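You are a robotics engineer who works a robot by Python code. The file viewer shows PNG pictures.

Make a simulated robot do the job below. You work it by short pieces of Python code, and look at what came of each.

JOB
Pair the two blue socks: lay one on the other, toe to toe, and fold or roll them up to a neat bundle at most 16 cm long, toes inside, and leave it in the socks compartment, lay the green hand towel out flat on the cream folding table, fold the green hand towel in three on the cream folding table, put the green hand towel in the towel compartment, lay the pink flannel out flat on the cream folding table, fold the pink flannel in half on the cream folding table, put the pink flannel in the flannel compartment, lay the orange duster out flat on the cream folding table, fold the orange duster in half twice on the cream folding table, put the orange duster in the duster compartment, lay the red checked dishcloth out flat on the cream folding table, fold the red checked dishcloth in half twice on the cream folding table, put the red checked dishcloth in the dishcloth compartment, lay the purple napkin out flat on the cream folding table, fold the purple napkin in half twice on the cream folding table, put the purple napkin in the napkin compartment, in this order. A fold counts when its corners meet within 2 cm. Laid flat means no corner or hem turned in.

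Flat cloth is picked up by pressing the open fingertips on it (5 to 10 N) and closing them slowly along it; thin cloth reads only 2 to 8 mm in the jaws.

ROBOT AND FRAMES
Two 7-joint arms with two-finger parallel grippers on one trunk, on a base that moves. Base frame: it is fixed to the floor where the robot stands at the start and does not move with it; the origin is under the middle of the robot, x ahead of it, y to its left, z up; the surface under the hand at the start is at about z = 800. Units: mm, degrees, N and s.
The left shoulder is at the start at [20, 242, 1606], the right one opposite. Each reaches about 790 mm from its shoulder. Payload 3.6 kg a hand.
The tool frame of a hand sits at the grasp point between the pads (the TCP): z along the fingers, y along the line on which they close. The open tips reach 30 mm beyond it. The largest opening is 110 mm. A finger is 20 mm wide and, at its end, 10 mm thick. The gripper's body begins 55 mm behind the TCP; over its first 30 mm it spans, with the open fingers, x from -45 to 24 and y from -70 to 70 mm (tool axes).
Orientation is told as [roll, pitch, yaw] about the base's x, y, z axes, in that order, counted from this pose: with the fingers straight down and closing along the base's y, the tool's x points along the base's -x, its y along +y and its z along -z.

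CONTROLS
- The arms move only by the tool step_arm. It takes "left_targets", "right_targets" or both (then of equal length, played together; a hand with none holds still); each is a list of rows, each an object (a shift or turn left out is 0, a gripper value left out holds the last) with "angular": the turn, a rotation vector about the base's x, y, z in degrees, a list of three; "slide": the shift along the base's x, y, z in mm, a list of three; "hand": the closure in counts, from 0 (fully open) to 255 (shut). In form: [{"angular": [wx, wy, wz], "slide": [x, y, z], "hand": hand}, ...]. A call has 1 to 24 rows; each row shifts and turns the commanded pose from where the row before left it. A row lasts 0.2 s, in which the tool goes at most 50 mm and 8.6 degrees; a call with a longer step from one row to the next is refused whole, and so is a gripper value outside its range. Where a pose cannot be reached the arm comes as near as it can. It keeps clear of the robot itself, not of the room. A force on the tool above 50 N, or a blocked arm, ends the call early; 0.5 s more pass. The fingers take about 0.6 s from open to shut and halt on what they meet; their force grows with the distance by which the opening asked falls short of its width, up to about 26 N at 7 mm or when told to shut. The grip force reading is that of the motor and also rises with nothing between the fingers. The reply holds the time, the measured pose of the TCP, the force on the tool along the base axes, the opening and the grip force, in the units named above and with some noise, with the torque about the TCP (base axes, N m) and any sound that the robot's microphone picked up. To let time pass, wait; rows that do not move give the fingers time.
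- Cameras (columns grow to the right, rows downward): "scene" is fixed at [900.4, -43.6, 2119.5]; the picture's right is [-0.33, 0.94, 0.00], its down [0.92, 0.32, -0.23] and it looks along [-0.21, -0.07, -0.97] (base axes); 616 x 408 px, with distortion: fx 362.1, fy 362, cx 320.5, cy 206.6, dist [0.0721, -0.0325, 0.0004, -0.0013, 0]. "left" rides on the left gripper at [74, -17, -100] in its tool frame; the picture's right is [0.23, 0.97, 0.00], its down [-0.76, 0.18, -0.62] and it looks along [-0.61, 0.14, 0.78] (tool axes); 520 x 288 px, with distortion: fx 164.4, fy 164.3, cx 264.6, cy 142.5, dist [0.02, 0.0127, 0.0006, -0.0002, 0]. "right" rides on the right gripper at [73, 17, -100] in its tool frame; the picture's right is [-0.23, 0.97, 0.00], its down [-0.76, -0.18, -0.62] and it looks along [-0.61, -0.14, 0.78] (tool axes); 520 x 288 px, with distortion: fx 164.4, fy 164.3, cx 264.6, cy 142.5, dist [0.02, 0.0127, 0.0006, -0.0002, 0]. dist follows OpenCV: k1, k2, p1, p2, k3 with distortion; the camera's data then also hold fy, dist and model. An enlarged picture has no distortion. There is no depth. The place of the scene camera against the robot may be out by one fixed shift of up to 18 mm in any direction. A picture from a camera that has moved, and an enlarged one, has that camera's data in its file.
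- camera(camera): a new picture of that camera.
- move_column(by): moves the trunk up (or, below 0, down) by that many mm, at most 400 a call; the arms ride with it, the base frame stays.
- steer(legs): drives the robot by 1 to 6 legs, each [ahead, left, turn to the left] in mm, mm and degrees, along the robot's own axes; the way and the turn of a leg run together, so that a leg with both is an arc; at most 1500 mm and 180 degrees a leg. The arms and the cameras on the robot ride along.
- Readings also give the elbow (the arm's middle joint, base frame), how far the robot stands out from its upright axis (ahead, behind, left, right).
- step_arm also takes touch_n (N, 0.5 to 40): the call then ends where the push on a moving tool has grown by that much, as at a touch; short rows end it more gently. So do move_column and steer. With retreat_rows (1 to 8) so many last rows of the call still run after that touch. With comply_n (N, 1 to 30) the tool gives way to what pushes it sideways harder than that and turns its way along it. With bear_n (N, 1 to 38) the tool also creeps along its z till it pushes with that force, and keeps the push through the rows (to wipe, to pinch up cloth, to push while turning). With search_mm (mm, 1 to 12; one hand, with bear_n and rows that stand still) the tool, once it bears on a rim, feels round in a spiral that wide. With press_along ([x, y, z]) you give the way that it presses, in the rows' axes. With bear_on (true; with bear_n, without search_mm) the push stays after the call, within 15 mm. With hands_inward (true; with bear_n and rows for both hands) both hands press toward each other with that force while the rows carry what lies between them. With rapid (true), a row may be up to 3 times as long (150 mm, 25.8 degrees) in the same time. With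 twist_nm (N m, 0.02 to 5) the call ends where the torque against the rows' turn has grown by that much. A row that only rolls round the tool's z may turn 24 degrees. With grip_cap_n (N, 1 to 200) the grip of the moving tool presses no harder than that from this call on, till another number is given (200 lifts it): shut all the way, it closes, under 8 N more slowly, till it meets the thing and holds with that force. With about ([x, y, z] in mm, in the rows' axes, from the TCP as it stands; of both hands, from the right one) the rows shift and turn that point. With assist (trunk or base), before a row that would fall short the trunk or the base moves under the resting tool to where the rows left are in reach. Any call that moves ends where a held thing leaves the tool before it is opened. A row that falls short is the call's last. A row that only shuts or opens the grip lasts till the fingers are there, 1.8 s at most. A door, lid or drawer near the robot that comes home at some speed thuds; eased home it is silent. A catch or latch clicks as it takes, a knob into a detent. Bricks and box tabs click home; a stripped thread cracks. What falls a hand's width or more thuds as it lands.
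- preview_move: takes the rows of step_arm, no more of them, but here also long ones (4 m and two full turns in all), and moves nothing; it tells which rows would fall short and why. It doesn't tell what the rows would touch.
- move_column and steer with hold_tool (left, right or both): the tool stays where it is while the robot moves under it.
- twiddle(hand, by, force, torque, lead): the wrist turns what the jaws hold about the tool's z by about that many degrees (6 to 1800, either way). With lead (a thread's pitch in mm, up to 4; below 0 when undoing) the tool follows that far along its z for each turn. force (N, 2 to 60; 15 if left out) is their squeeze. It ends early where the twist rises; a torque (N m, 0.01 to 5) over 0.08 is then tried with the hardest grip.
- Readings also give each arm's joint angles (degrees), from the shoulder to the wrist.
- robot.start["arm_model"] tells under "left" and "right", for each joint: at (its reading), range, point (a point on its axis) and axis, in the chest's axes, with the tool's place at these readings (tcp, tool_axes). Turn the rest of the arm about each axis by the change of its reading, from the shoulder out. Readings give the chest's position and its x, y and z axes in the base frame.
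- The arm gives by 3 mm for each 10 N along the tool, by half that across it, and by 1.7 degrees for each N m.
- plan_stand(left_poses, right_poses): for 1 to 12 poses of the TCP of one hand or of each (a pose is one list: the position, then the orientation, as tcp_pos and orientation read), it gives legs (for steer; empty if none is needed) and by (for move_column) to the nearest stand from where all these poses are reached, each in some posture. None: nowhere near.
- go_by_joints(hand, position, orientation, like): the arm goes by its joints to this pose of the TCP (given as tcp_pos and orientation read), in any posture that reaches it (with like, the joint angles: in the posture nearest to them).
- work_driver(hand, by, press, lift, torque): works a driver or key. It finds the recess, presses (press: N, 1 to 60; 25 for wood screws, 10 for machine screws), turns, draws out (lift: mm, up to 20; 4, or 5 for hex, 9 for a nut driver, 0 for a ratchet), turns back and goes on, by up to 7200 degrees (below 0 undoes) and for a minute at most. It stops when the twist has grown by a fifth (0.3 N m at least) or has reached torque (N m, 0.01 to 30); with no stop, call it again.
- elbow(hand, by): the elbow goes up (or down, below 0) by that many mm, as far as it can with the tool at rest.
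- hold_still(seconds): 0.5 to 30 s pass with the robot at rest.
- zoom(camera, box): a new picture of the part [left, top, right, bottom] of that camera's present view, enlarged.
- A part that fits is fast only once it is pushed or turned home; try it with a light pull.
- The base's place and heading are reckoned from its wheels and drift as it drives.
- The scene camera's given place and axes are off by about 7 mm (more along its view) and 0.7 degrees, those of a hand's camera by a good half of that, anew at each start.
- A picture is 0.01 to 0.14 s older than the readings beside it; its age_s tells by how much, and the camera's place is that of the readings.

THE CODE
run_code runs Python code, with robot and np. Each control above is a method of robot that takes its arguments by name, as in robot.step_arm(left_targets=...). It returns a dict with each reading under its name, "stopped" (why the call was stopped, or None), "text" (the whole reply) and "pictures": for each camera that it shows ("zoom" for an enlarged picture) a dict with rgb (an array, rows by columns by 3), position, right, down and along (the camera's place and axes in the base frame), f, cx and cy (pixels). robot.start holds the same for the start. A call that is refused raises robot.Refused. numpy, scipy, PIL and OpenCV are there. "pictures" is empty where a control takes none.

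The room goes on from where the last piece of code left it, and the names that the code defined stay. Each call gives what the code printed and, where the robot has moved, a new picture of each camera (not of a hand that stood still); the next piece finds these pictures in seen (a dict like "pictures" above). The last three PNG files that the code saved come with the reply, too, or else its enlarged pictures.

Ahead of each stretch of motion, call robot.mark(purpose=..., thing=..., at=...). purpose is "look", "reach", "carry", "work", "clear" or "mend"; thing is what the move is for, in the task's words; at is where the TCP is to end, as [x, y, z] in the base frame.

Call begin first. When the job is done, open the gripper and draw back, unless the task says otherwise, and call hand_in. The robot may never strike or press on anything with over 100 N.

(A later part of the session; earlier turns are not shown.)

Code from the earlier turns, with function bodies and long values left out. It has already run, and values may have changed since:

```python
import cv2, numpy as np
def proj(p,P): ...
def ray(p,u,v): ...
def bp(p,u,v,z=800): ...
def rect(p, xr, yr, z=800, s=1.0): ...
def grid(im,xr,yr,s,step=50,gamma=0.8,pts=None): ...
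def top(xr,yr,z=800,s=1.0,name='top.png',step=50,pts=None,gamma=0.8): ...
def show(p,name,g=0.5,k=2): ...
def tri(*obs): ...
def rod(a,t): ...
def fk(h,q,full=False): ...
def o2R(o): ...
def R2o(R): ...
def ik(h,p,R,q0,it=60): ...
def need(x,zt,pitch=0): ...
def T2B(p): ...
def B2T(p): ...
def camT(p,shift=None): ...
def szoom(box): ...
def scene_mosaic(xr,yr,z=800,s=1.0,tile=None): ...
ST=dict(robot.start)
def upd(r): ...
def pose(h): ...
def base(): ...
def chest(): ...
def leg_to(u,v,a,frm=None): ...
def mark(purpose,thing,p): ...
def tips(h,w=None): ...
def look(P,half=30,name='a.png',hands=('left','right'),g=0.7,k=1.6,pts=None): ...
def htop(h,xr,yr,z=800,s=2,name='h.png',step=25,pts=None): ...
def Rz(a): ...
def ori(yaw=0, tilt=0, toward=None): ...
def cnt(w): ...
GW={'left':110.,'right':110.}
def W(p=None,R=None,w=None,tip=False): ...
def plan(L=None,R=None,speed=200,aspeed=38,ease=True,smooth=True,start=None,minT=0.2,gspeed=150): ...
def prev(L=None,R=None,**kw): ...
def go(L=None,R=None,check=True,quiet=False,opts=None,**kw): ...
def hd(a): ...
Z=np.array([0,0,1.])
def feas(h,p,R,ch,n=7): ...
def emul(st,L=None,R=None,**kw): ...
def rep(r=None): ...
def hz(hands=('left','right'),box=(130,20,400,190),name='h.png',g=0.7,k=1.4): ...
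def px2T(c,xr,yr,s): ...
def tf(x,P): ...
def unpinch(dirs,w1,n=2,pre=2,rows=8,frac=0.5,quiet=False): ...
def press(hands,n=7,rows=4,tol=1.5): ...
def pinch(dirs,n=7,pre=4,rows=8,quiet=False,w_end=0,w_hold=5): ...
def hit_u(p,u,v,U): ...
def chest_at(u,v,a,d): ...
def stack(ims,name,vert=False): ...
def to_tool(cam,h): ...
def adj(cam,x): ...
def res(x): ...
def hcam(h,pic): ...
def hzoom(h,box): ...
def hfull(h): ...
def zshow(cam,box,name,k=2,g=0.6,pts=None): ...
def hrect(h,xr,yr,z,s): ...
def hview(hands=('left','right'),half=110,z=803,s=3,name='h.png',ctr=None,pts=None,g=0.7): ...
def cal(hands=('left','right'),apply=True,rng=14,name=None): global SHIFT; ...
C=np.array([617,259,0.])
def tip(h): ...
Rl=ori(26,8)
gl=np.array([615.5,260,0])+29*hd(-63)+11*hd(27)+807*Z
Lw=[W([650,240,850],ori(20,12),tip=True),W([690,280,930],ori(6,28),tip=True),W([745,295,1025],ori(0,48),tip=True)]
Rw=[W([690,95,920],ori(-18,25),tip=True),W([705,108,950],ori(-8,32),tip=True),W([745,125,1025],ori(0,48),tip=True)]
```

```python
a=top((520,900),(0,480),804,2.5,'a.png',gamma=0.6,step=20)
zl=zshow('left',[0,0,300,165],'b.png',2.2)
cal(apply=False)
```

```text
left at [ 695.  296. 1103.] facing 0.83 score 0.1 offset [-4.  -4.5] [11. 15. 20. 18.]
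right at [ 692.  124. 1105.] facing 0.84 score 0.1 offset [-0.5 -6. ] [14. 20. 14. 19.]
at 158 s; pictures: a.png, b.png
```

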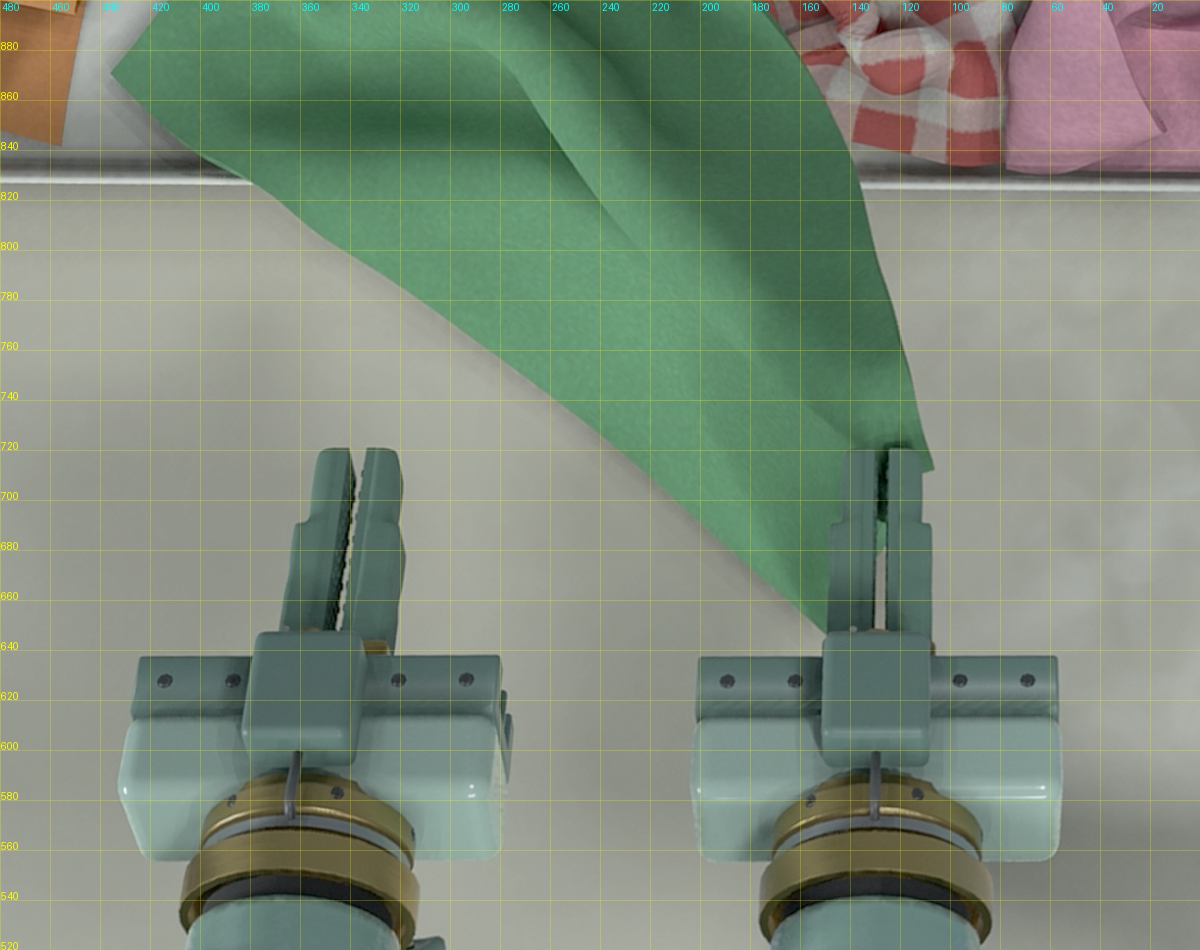

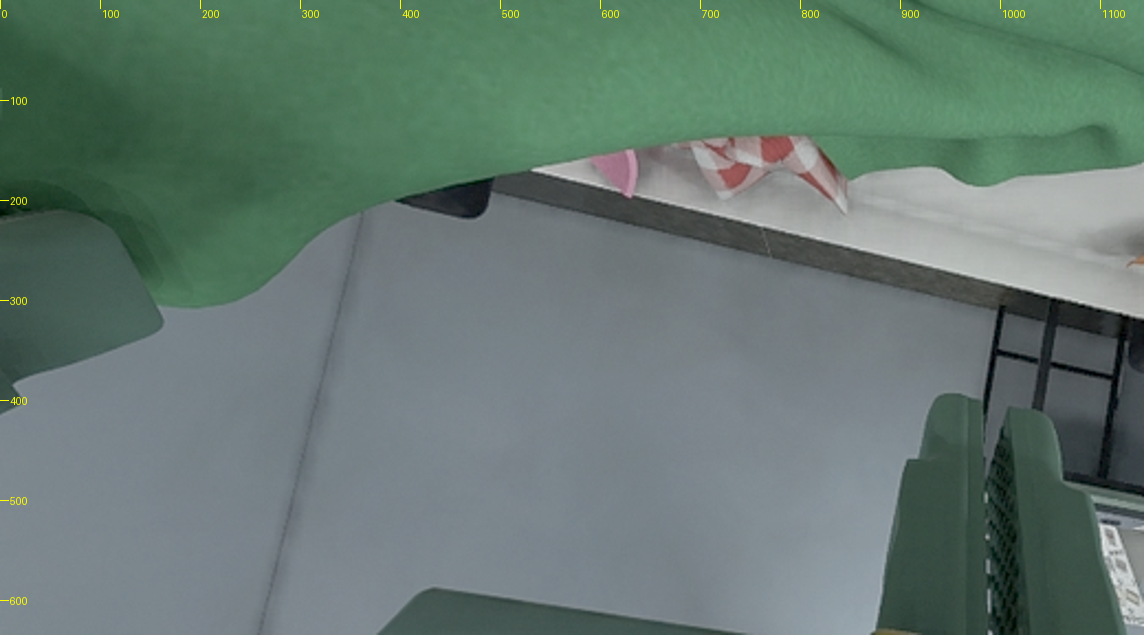

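```python
mark('mend','green hand towel',[700,310,1105])
Lw=[W([735,420,1000],ori(0,35),20,tip=True),W([700,540,925],ori(-10,18),32,tip=True)]
Rw=[W([735,180,1085],ori(0,50),tip=True),W([700,320,1075],ori(5,50),tip=True)]
print(prev(Lw,Rw))
r=go(Lw,Rw,speed=130)
a=top((560,1040),(60,560),804,2.2,'a.png',gamma=0.6,step=20)
zl=zshow('left',[0,0,300,165],'b.png',2.2)
```

```text
(8, 'every row is in reach')
L [688.4 539.9 953.8] [  0.4 -18.3 -10.2] w 32.1 gf 0.1 F [-0.2  0.5 -1.2] elb [497. 763. 988.] q [  94   39  -52  108  126 -141  103]
R [ 678.1  318.3 1092.2] [  0.1 -50.1   5.1] w 3.3 gf 26.0 F [ 0.9  0.  -0.4] elb [ 546.   42. 1095.] q [ 117   15  -64  109  107 -137  126]
t 161.0 base [114.7 342.8   0.2] chest [ 225.7  340.8 1040.8] bow 17.9 [-154.0, 609.0]
at 165 s; pictures: scene, right, left, a.png, b.png
```

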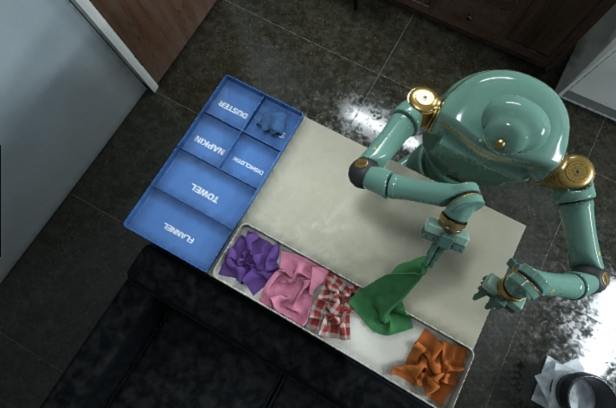

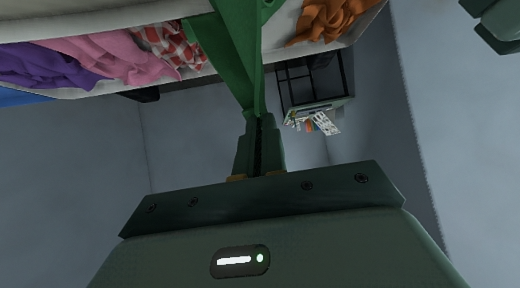

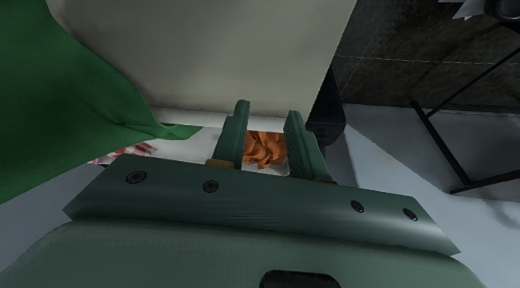

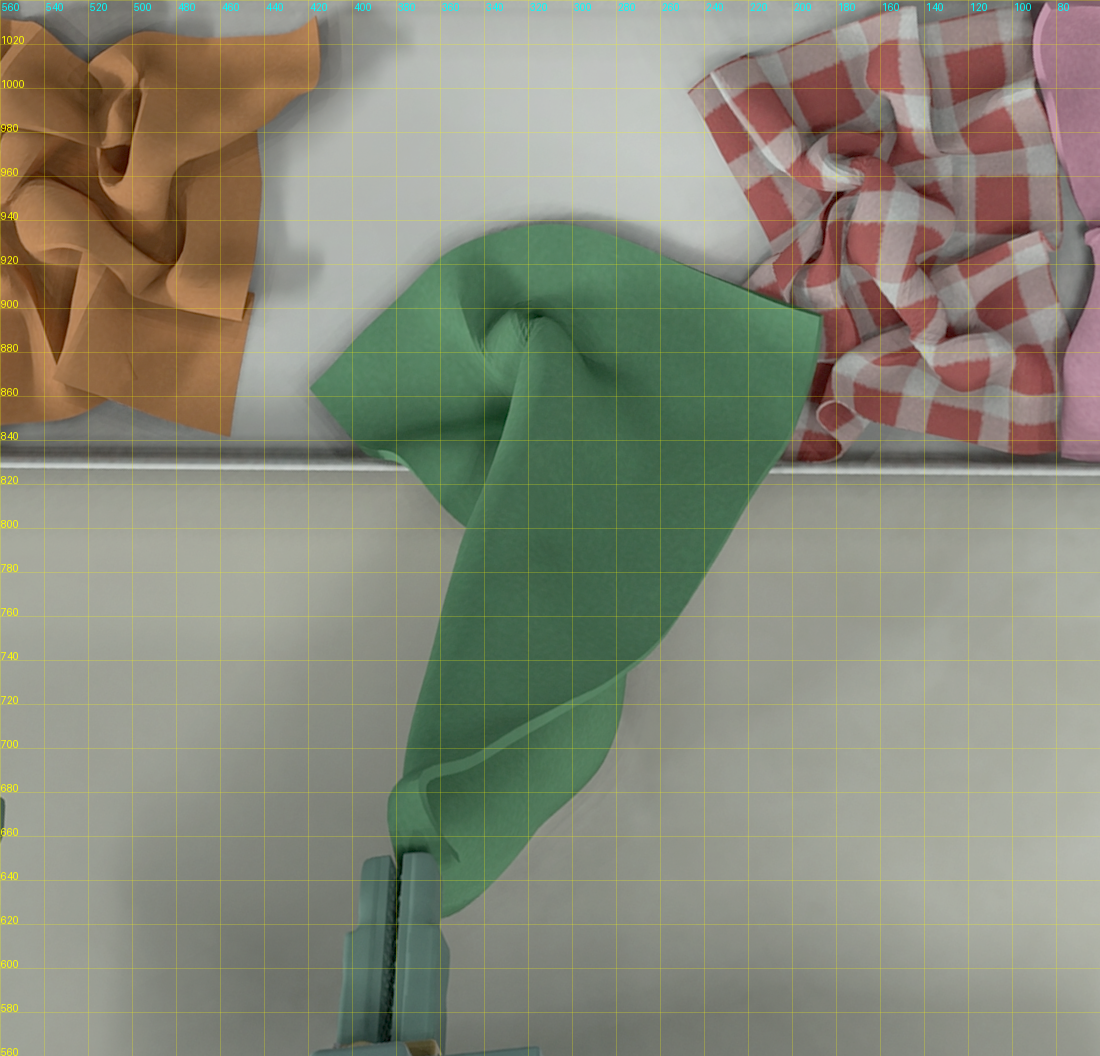

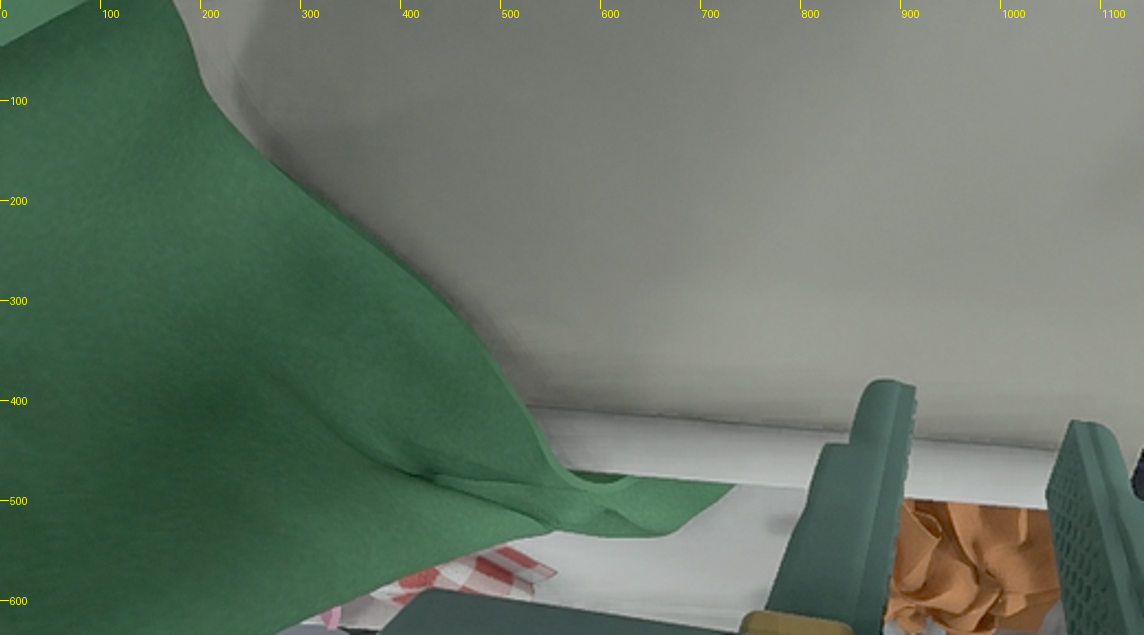

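```python
Rw=[W([695,295,1035],ori(0,45),tip=True),W([690,215,965],ori(-8,33),tip=True),W([685,140,900],ori(-12,25),tip=True)]
r=go(None,Rw,speed=100)
a=top((540,1000),(60,560),804,2.2,'a.png',gamma=0.6,step=20)
zl=zshow('left',[0,0,300,165],'b.png',2.2)
```

```text
L [688.4 539.7 953.9] [  0.4 -18.3 -10.2] w 32.1 gf 0.1 F [-0.   0.1  0.4] elb [497. 763. 988.] q [  94   39  -52  108  126 -141  103]
R [672.3 145.2 928. ] [  0.  -25.2 -11.8] w 3.3 gf 25.7 F [-0.1 -1.1 -1.3] elb [ 489.  -94. 1010.] q [ 100   43  -67  118  115 -132  126]
t 167.8 base [114.7 342.8   0.2] chest [ 225.6  340.7 1041.1] bow 17.9 [-154.0, 609.0]
at 168 s; pictures: scene, right, a.png, b.png
```

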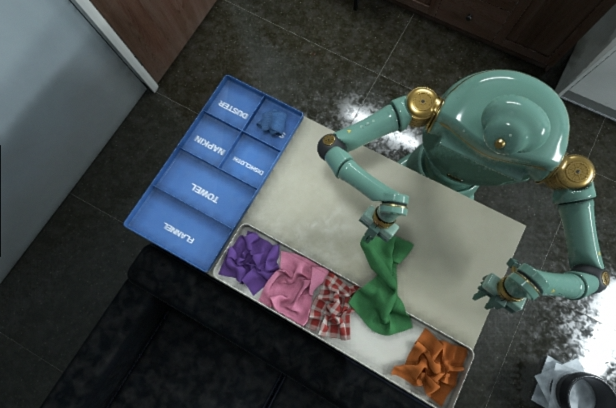

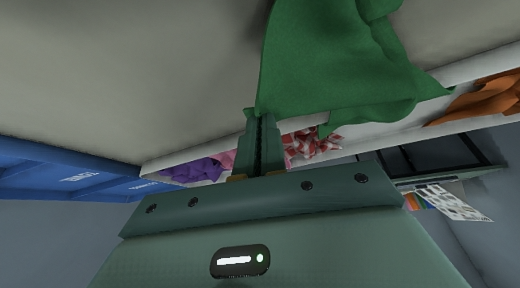

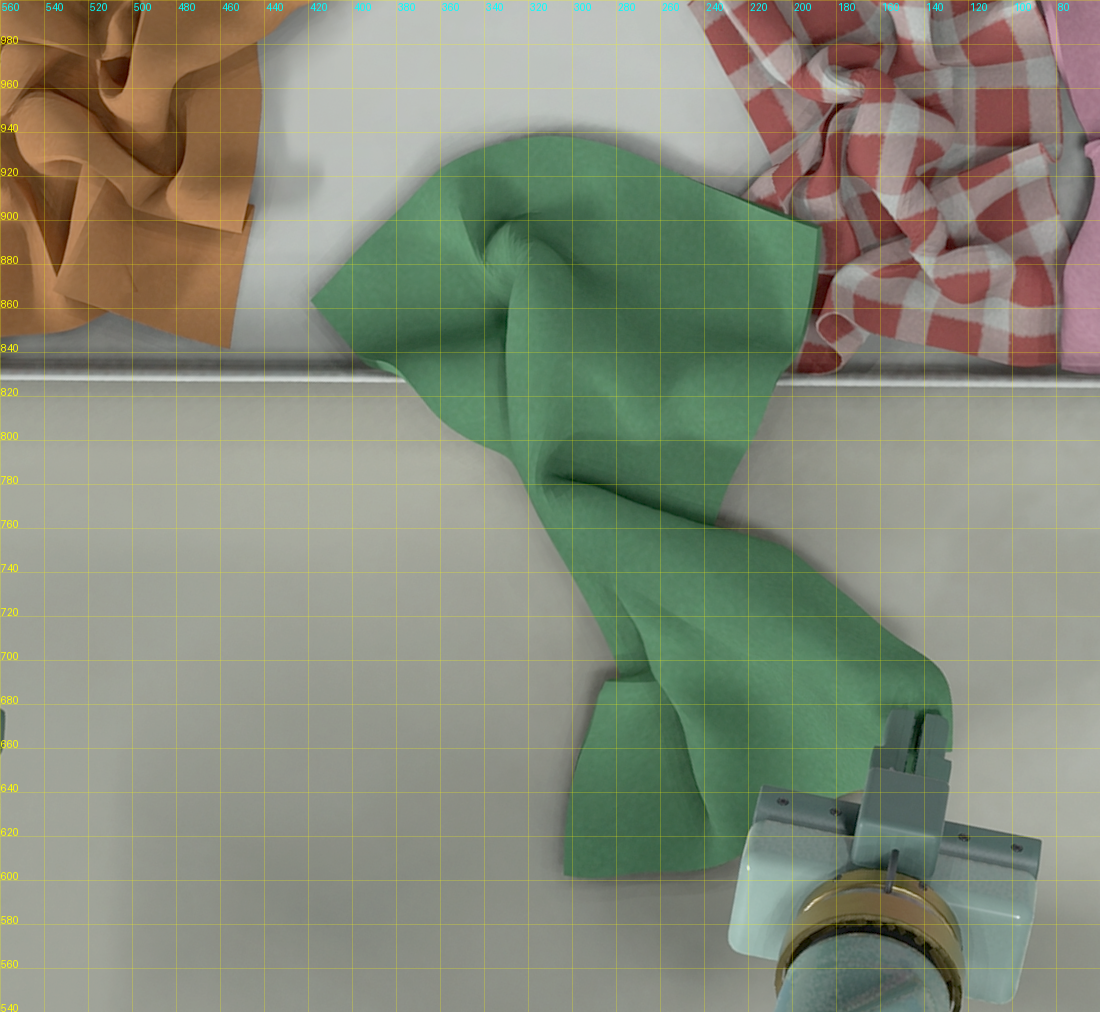

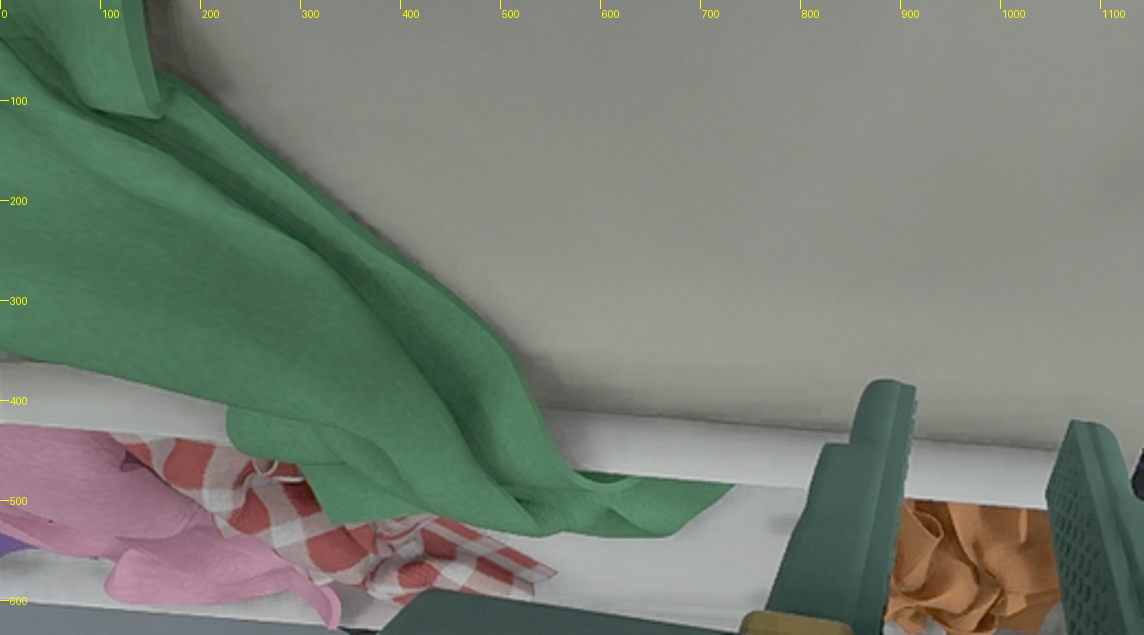

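```python
def pinch(dirs,n=7,pre=4,step=5.,quiet=False,w_last=12,w_hold=4):
    a={};rows=max(int(np.ceil((GW[h]-w_last)/step)) for h in dirs)
    for h,d in dirs.items():
        w0=GW[h];d=np.zeros(3) if d is None else np.asarray(d,float);rr=[{'slide':[0,0,0]} for i in range(pre)];wp=w0
        for i in range(rows):
            w=w0+(w_last-w0)*(i+1)/rows
            rr.append({'hand':cnt(w),'slide':[float(x) for x in T2B(d*(wp-w)/2)]});wp=w
        rr.append({'hand':255,'slide':[float(x) for x in T2B(d*(wp-w_hold)/2)]})
        a[h+'_targets']=rr+[{'hand':255,'slide':[0,0,0]}];GW[h]=0
    r=upd(robot.step_arm(**a,bear_n=n))
    if not quiet or r['stopped']: rep(r)
    return r
gl=np.array([614,274,807.]);Rl=ori(0,8)
r=go([W(gl+[20,70,75],ori(-3,10),32,tip=True),W(gl+25*Z,Rl,tip=True)],[W([685,118,902],ori(-12,25),tip=True)],speed=[190,100],quiet=True)
hview(('left',),half=60,z=804,s=4.5,name='a.png')
print(prev([W(gl+[0,-15,-4],Rl,tip=True)]))
```

```text
(1, 'every row is in reach')
at 171 s; pictures: scene, right, left, a.png
```

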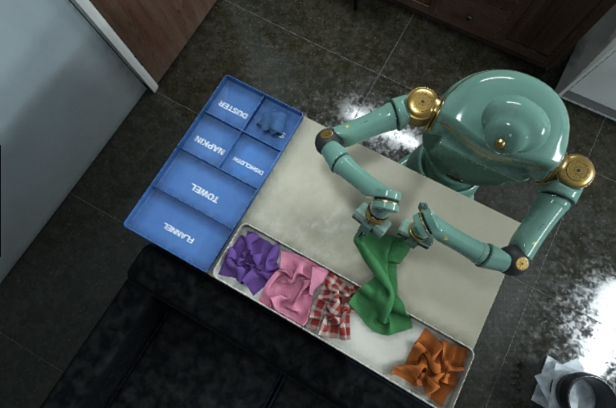

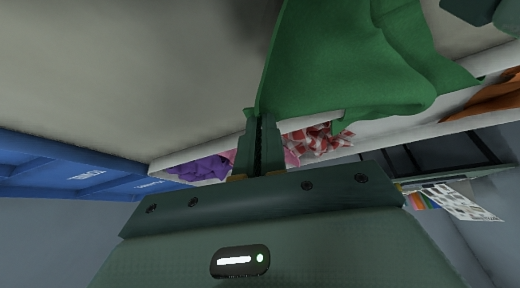

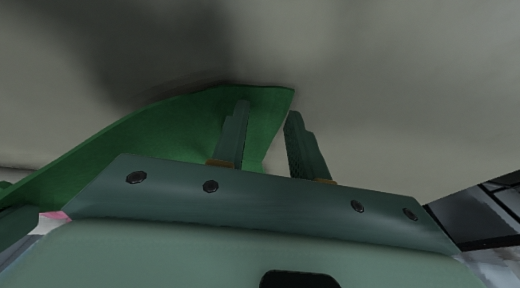

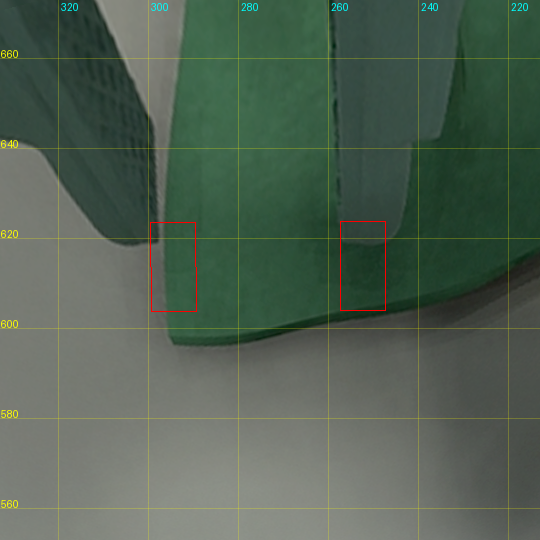

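```python
gl=np.array([611,265,807.]);Rl=ori(5,8)
r=go([W(gl,Rl,tip=True)],None,speed=60,quiet=True)
r=pinch({'left':hd(-85)*0.5},n=7,pre=4);print(tip('left'))
hz(('left',),box=(130,30,400,180),k=2)
```

```text
L [609.1 259.7 833.8] [-0.2 -8.2  5. ] w 1.6 gf 3.0 F [-0.5  0.9  6.8] elb [547. 541. 967.] q [  94   -3  -78   89  114 -129  138]
R [670.7 119.1 928.8] [  0.  -25.1 -12.1] w 3.3 gf 25.9 F [ 1.   0.6 -0.9] elb [ 473. -113. 1010.] q [  98   47  -65  118  114 -130  123]
t 173.8 base [114.7 342.8   0.2] chest [ 225.3  340.7 1040.9] bow 17.9 [-154.0, 609.0]
[613.4 260.  804.1]
at 174 s; pictures: scene, left, h.png
```

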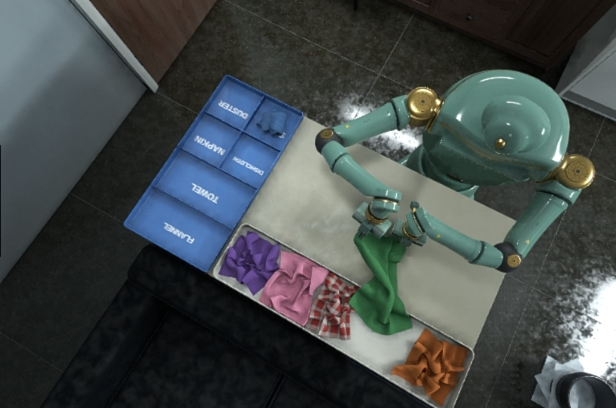

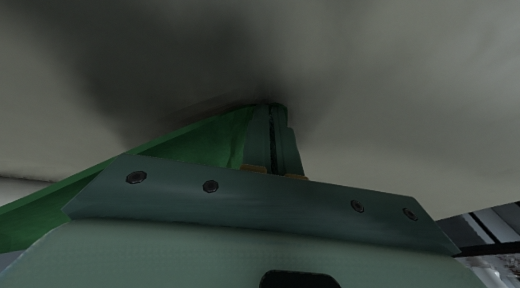

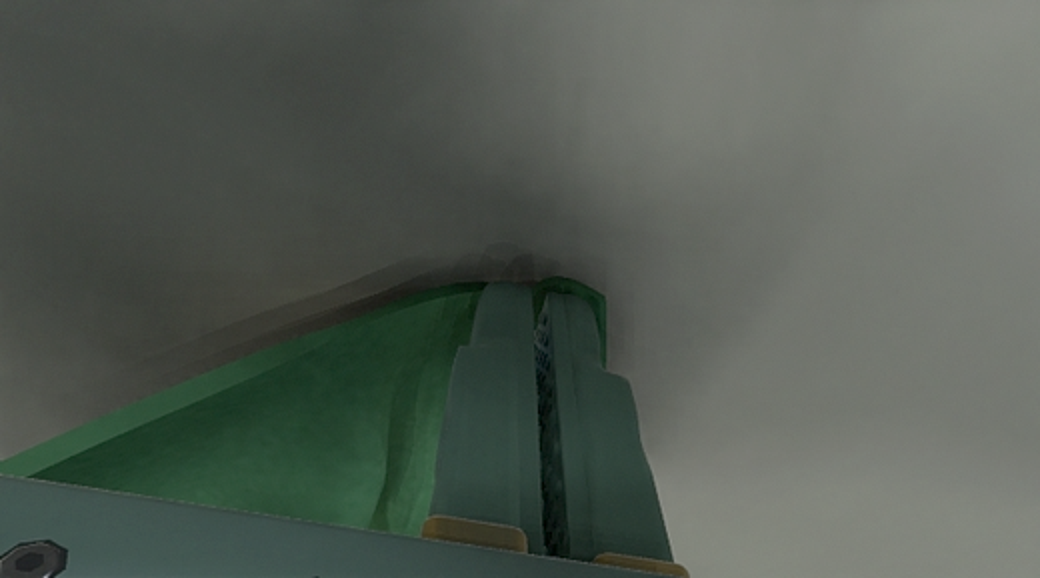

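```python
r=upd(robot.hold_still(seconds=0.5));rep(r)
hz(('left',),box=(220,75,320,135),k=2.2,g=0.45)
_=look([620,255,810],14,'a.png',g=0.5,hands=('left',))
```

```text
L [609.  259.7 833.8] [-0.2 -8.2  5. ] w 1.6 gf 3.2 F [-0.3  1.7  6.5] elb [547. 541. 967.] q [  94   -3  -78   89  113 -129  138]
R [670.7 119.1 928.9] [  0.  -25.1 -12.1] w 3.3 gf 26.0 F [-0.7  0.2 -1.4] elb [ 475. -112. 1010.] q [  98   47  -65  118  114 -130  123]
t 174.3 base [114.7 342.8   0.2] chest [ 225.2  340.8 1040.9] bow 17.9 [-154.0, 609.0]
at 174 s; pictures: scene, h.png, a.png
```

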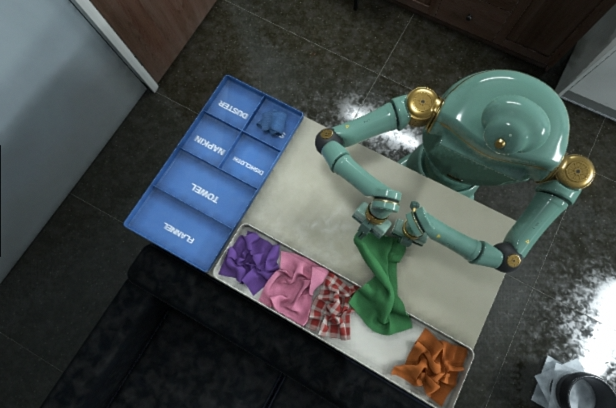

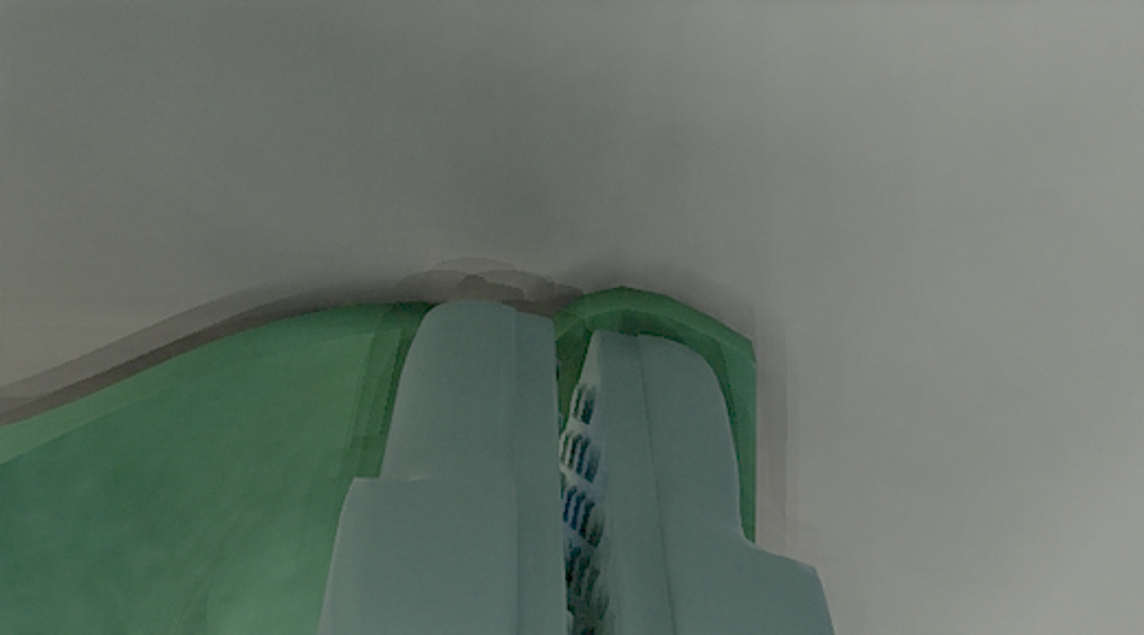

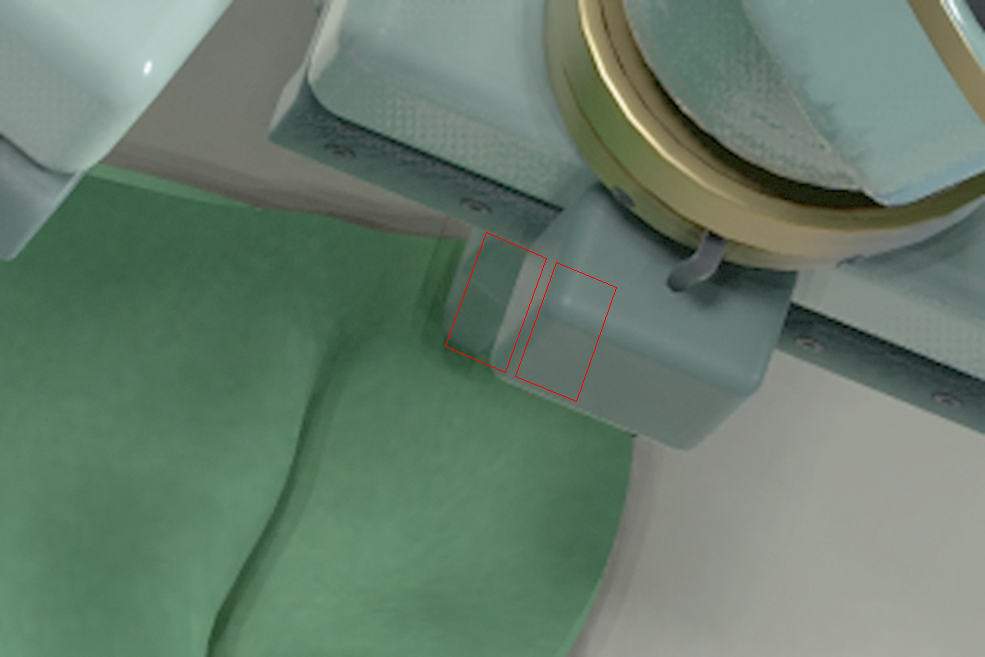

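```python
gl=np.array([626,246,807.]);Rl=ori(12,1)
Lw=[W(tip('left')+[0,0,11],ori(5,8),2,tip=True),W(gl+[-4,3,13],ori(9,4),26,tip=True),W(gl+4*Z,Rl,34,tip=True)]
print(prev(Lw+[W(gl+[0,-8,-4],Rl,tip=True)]))
r=go(Lw,None,speed=50,gspeed=70)
hview(('left',),half=60,z=804,s=4.5,name='a.png')
```

```text
(3, 'every row is in reach')
L [624.9 246.  838. ] [ 0.2 -1.  11.7] w 33.6 gf 0.1 F [ 0.9  0.3 -0.3] elb [546. 520. 978.] q [  96   -7  -76   77  119 -128  137]
R [671.  118.9 928.7] [  0.  -25.1 -12.1] w 3.3 gf 26.2 F [-0.2 -0.3 -1.2] elb [ 475. -112. 1010.] q [  98   47  -65  118  114 -130  123]
t 175.7 base [114.7 342.8   0.2] chest [ 225.8  340.6 1040.8] bow 17.9 [-154.0, 609.0]
at 176 s; pictures: scene, left, a.png
```

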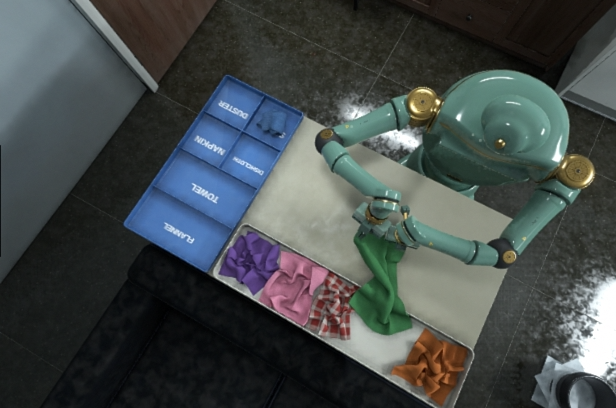

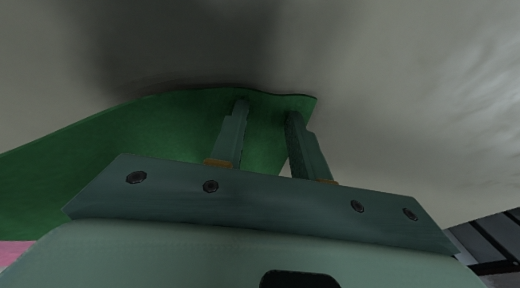

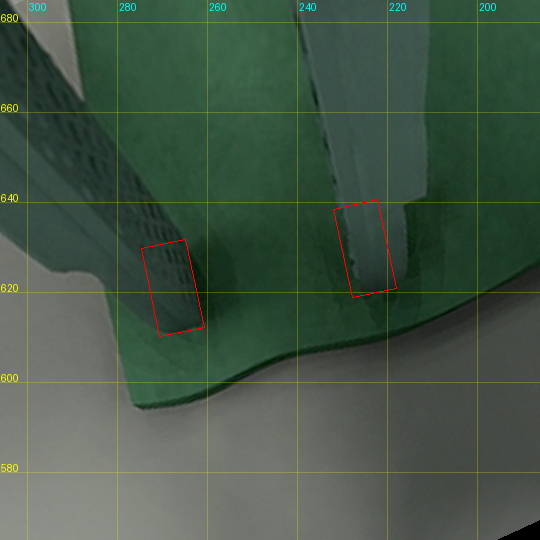

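```python
r=pinch({'left':hd(-78)*0.8},n=8,pre=4);print(tip('left'))
hz(('left',),box=(200,65,340,145),k=2,g=0.5)
```

```text
> left hand out of reach, approached as far as the arm can: row 10 (row 10: the arm would meet the robot's body; short by 3.0 mm and 0.0 degrees)
L [625.8 234.9 833.7] [ 0.3 -1.1 12.1] w 3.3 gf 26.0 F [-0.2  1.9  7. ] elb [ 548.  514. 1010.] q [ 103   -7  -86   74  121 -115  131]
R [670.6 119.2 928.9] [  0.  -25.1 -12.1] w 3.3 gf 25.7 F [ 0.3 -0.1 -1. ] elb [ 474. -110. 1007.] q [  99   47  -65  119  114 -131  123]
t 178.4 base [114.7 342.8   0.2] chest [ 225.6  341.6 1039.8] bow 18.0 [-154.0, 609.0]
[626.3 235.2 803.7]
at 178 s; pictures: scene, left, h.png
```

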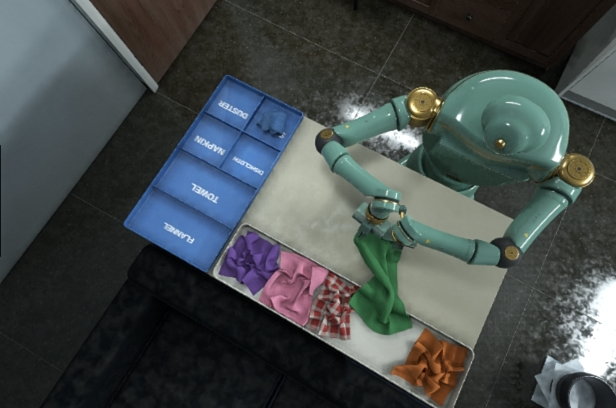

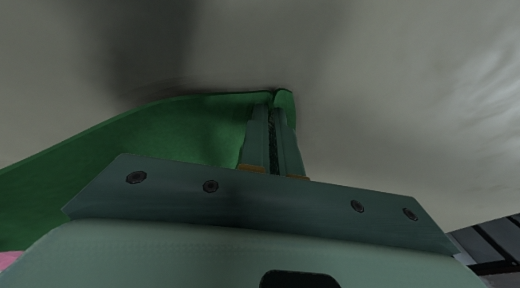

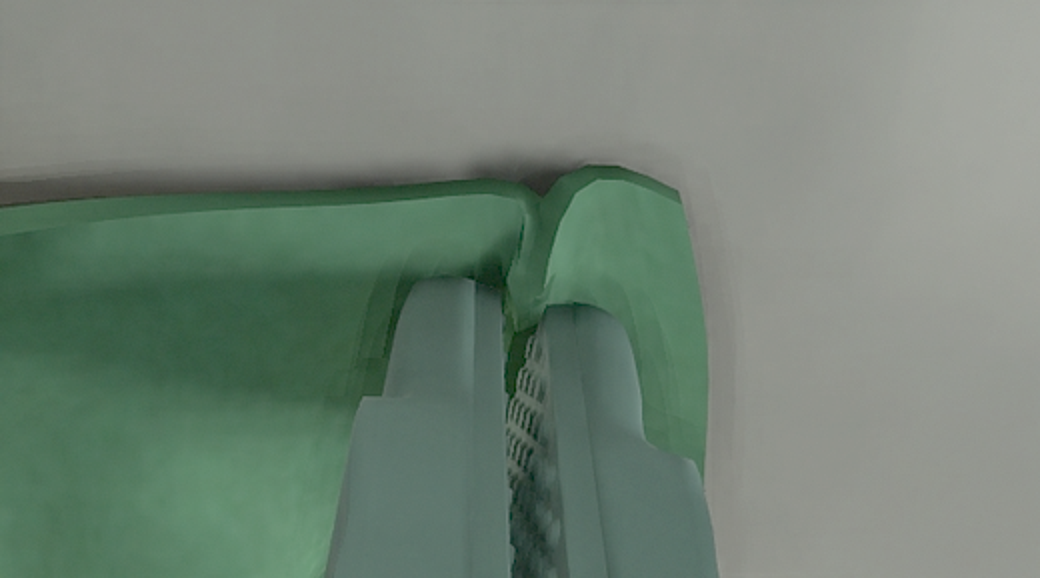

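```python
mark('carry','green hand towel',[440,80,840])
Lw=[W([632,255,850],ori(10,8),tip=True),W([680,325,930],ori(4,28),tip=True),W([725,385,1025],ori(0,48),tip=True)]
Rw=[W([686,112,915],ori(-12,25),tip=True),W([700,165,955],ori(-6,33),tip=True),W([725,215,1025],ori(0,48),tip=True)]
r=go(Lw,Rw,speed=120)
if min(ST['left_gripper_force'],ST['right_gripper_force'])>10:
    r=upd(robot.move_column(by=186));rep(r)
hz(box=(60,0,460,190),k=1.4)
a=top((640,900),(120,480),1180,3,'a.png',gamma=0.6,step=20)
```

```text
L [ 704.8  384.8 1042.4] [ -0.1 -47.9  -0. ] w 3.3 gf 25.6 F [-0.3  0.2 -0.5] elb [ 540.  666. 1103.] q [ 120   21  -77  108  100 -122  124]
R [ 703.5  215.8 1045. ] [ -0.1 -47.7   0. ] w 3.3 gf 26.3 F [0.4 0.6 0. ] elb [ 522.  -43. 1045.] q [ 108   31  -62  116  102 -133  118]
t 181.6 base [114.7 342.8   0.2] chest [ 226.5  340.1 1039.8] bow 18.1 [-154.0, 609.0]
L [ 704.3  385.2 1226. ] [ -0.  -47.9  -0.1] w 3.3 gf 26.2 F [ 1.   0.1 -1.2] elb [ 468.  654. 1304.] q [ 112   19  -85   94   91 -104  107]
R [ 705.5  215.  1229.4] [  0.2 -48.   -0.2] w 3.3 gf 25.6 F [ 0.7  0.2 -0.6] elb [ 455.  -40. 1269.] q [ 104   31  -75  101   90 -108  101]
t 184.7 base [114.8 342.8   0.2] chest [ 158.1  341.5 1222.8] bow 6.7 [-340.0, 423.0]
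at 190 s; pictures: scene, right, left, h.png, a.png
```

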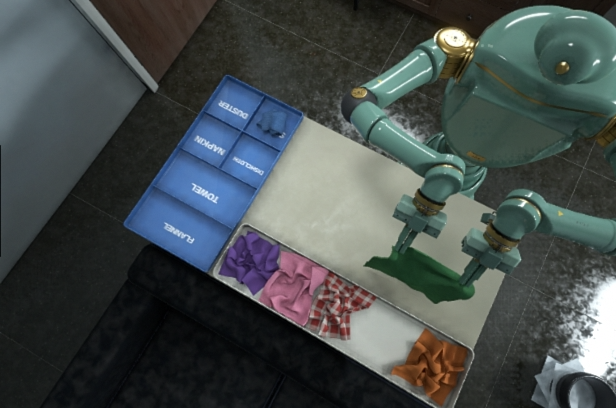

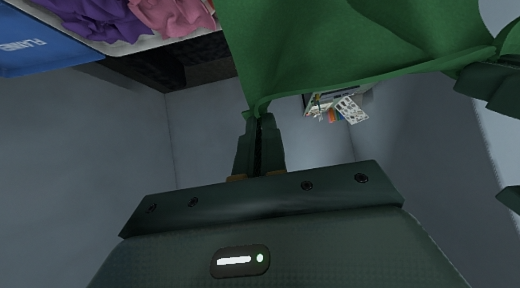

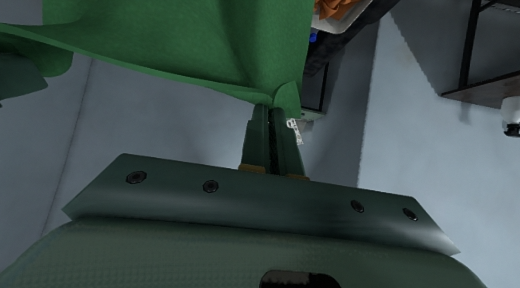

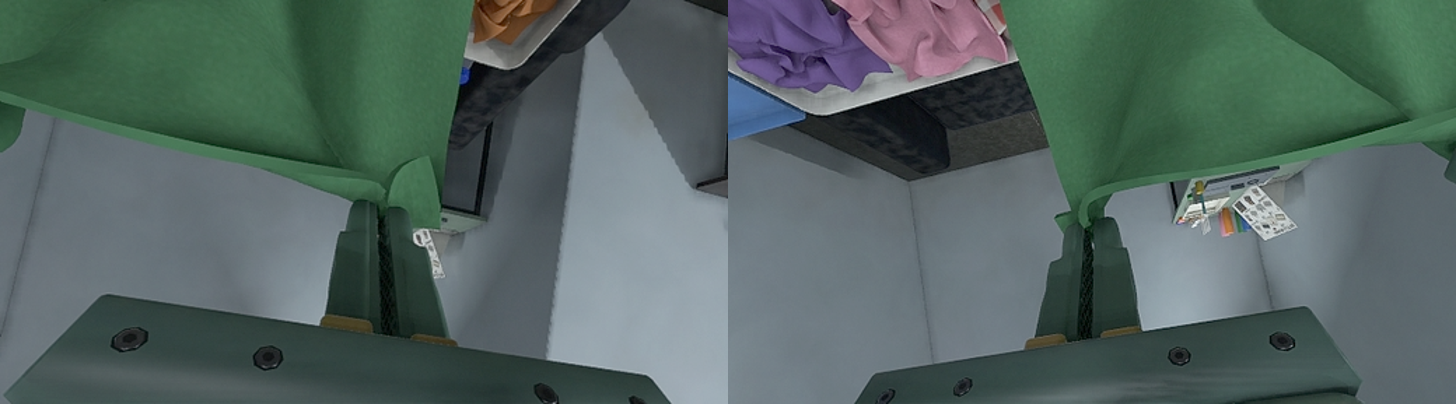

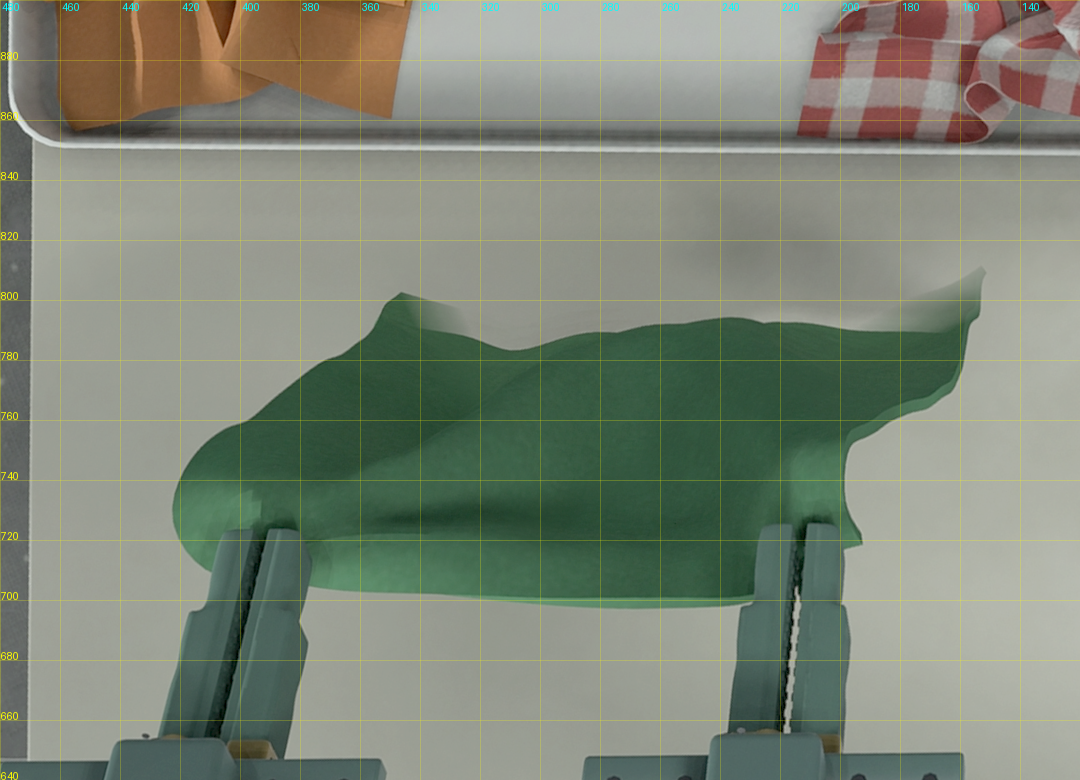

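```python
l1=leg_to(102,240,0);l2=leg_to(105,100,0,frm=np.array([102,240,0]));l3=leg_to(140,-20,0,frm=np.array([105,100,0]))
r=upd(robot.steer(legs=[l1,l2,l3]));rep(r)
r=upd(robot.hold_still(seconds=1))
cal()
a=top((600,900),(-260,160),810,2.8,'a.png',gamma=0.6,step=20)
```

```text
L [ 727.6   21.7 1227.4] [  0.1 -48.   -0.3] w 3.3 gf 26.1 F [-0.  -1.  -0.3] elb [ 492.  294. 1304.] q [ 112   19  -85   94   91 -104  107]
R [ 727.9 -150.8 1229.3] [  0.2 -47.6  -0.5] w 3.3 gf 25.8 F [ 0.3  0.4 -0.6] elb [ 473. -400. 1267.] q [ 105   31  -75  101   91 -108  100]
t 193.5 base [137.  -21.6  -0.1] chest [ 179.2  -22.2 1223.4] bow 6.7 [-338.0, 425.0]
left at [ 696.   24. 1286.] facing 0.86 score 0.1 offset [ -0.5 -11.5] [11. 15. 13. 16.]
right at [ 697. -148. 1290.] facing 0.83 score 0.1 offset [  1.5 -11.5] [11. 15. 15. 15.]
SHIFT [10.4 -6.   0. ]
at 199 s; pictures: scene, right, left, a.png
```

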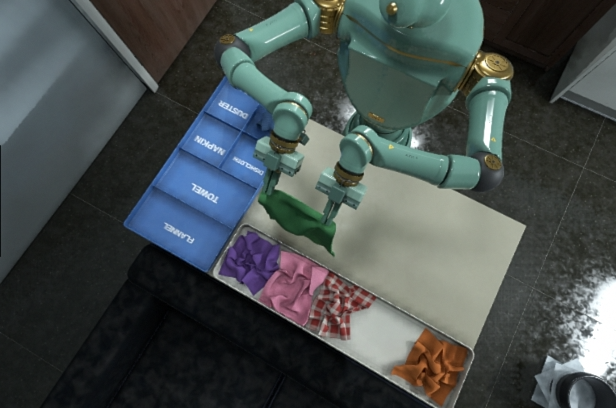

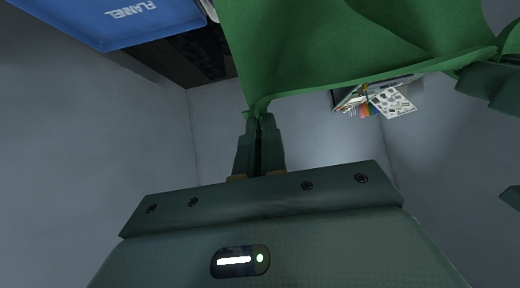

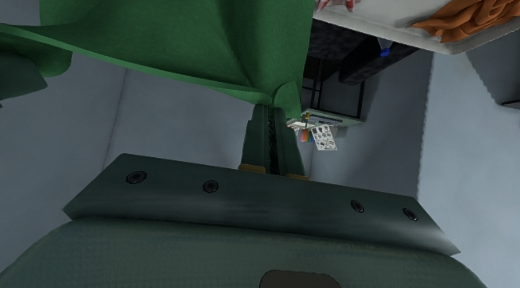

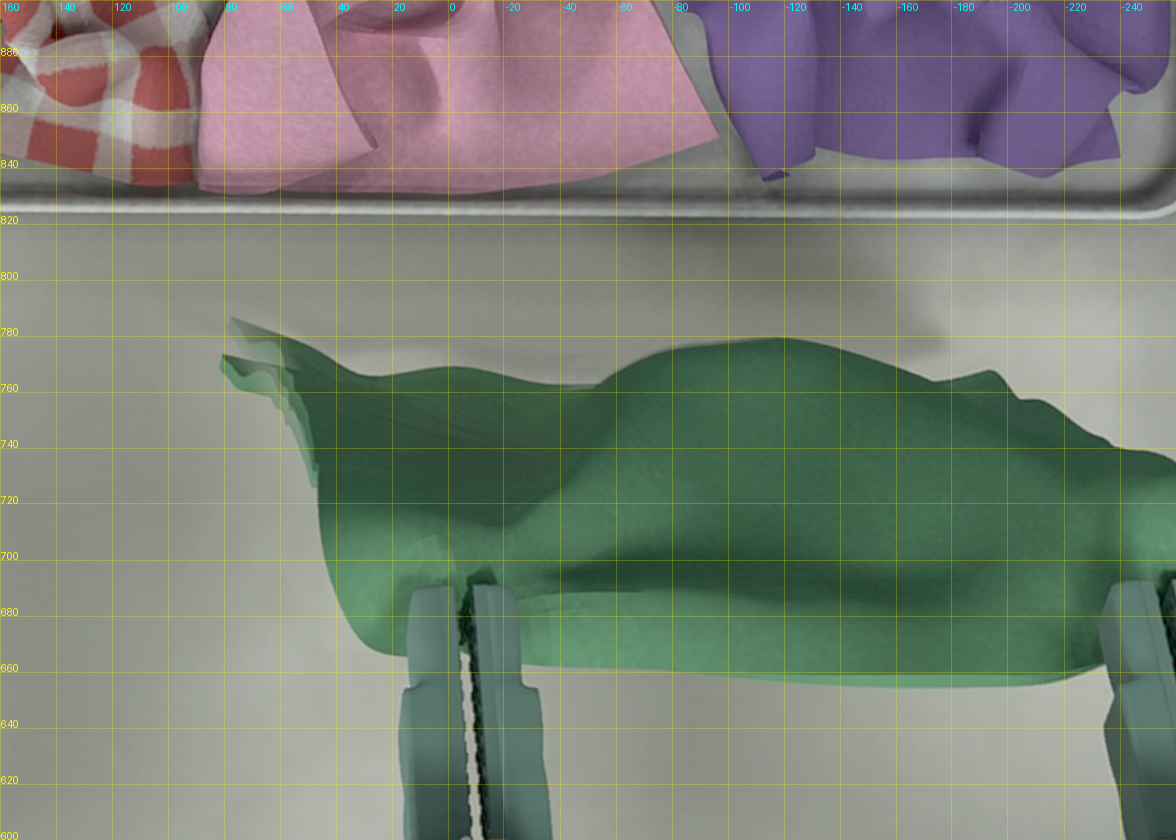

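```python
SHIFT=np.array([9.,-11,0])
vc=-20;sep=171
def both(path,vc,sep,yl=0,yr=0):
    return [W([u,vc+sep/2,z],ori(yl,t,0),tip=True) for u,z,t in path],[W([u,vc-sep/2,z],ori(yr,t,0),tip=True) for u,z,t in path]
Lw,Rw=both([(786,1215,48),(780,1180,46),(700,1090,38),(590,975,24),(490,880,14)],vc,sep)
L2,R2=both([(420,835,6),(420,806,2)],vc,sep)
print(prev(Lw+L2,Rw+R2))
r=go(Lw,Rw,speed=[70,70,130,130,130])
a=top((380,860),(-220,180),804,2.4,'a.png',gamma=0.6,step=20)
```

```text
(17, 'every row is in reach')
L [484.2  64.5 910.4] [  0.  -14.2   0.1] w 3.3 gf 25.6 F [-1.1 -0.8 -0.5] elb [ 481.  344. 1152.] q [  84   28 -106  129   85 -102  138]
R [ 484.1 -106.5  907.7] [ -0.1 -14.1   0.1] w 3.3 gf 26.4 F [ 0.8  0.5 -0.6] elb [ 465. -392. 1126.] q [  78   30 -100  129   86 -108  136]
t 204.8 base [136.9 -21.2  -0.1] chest [ 180.   -20.6 1223.5] bow 6.7 [-338.0, 425.0]
at 205 s; pictures: scene, right, left, a.png
```

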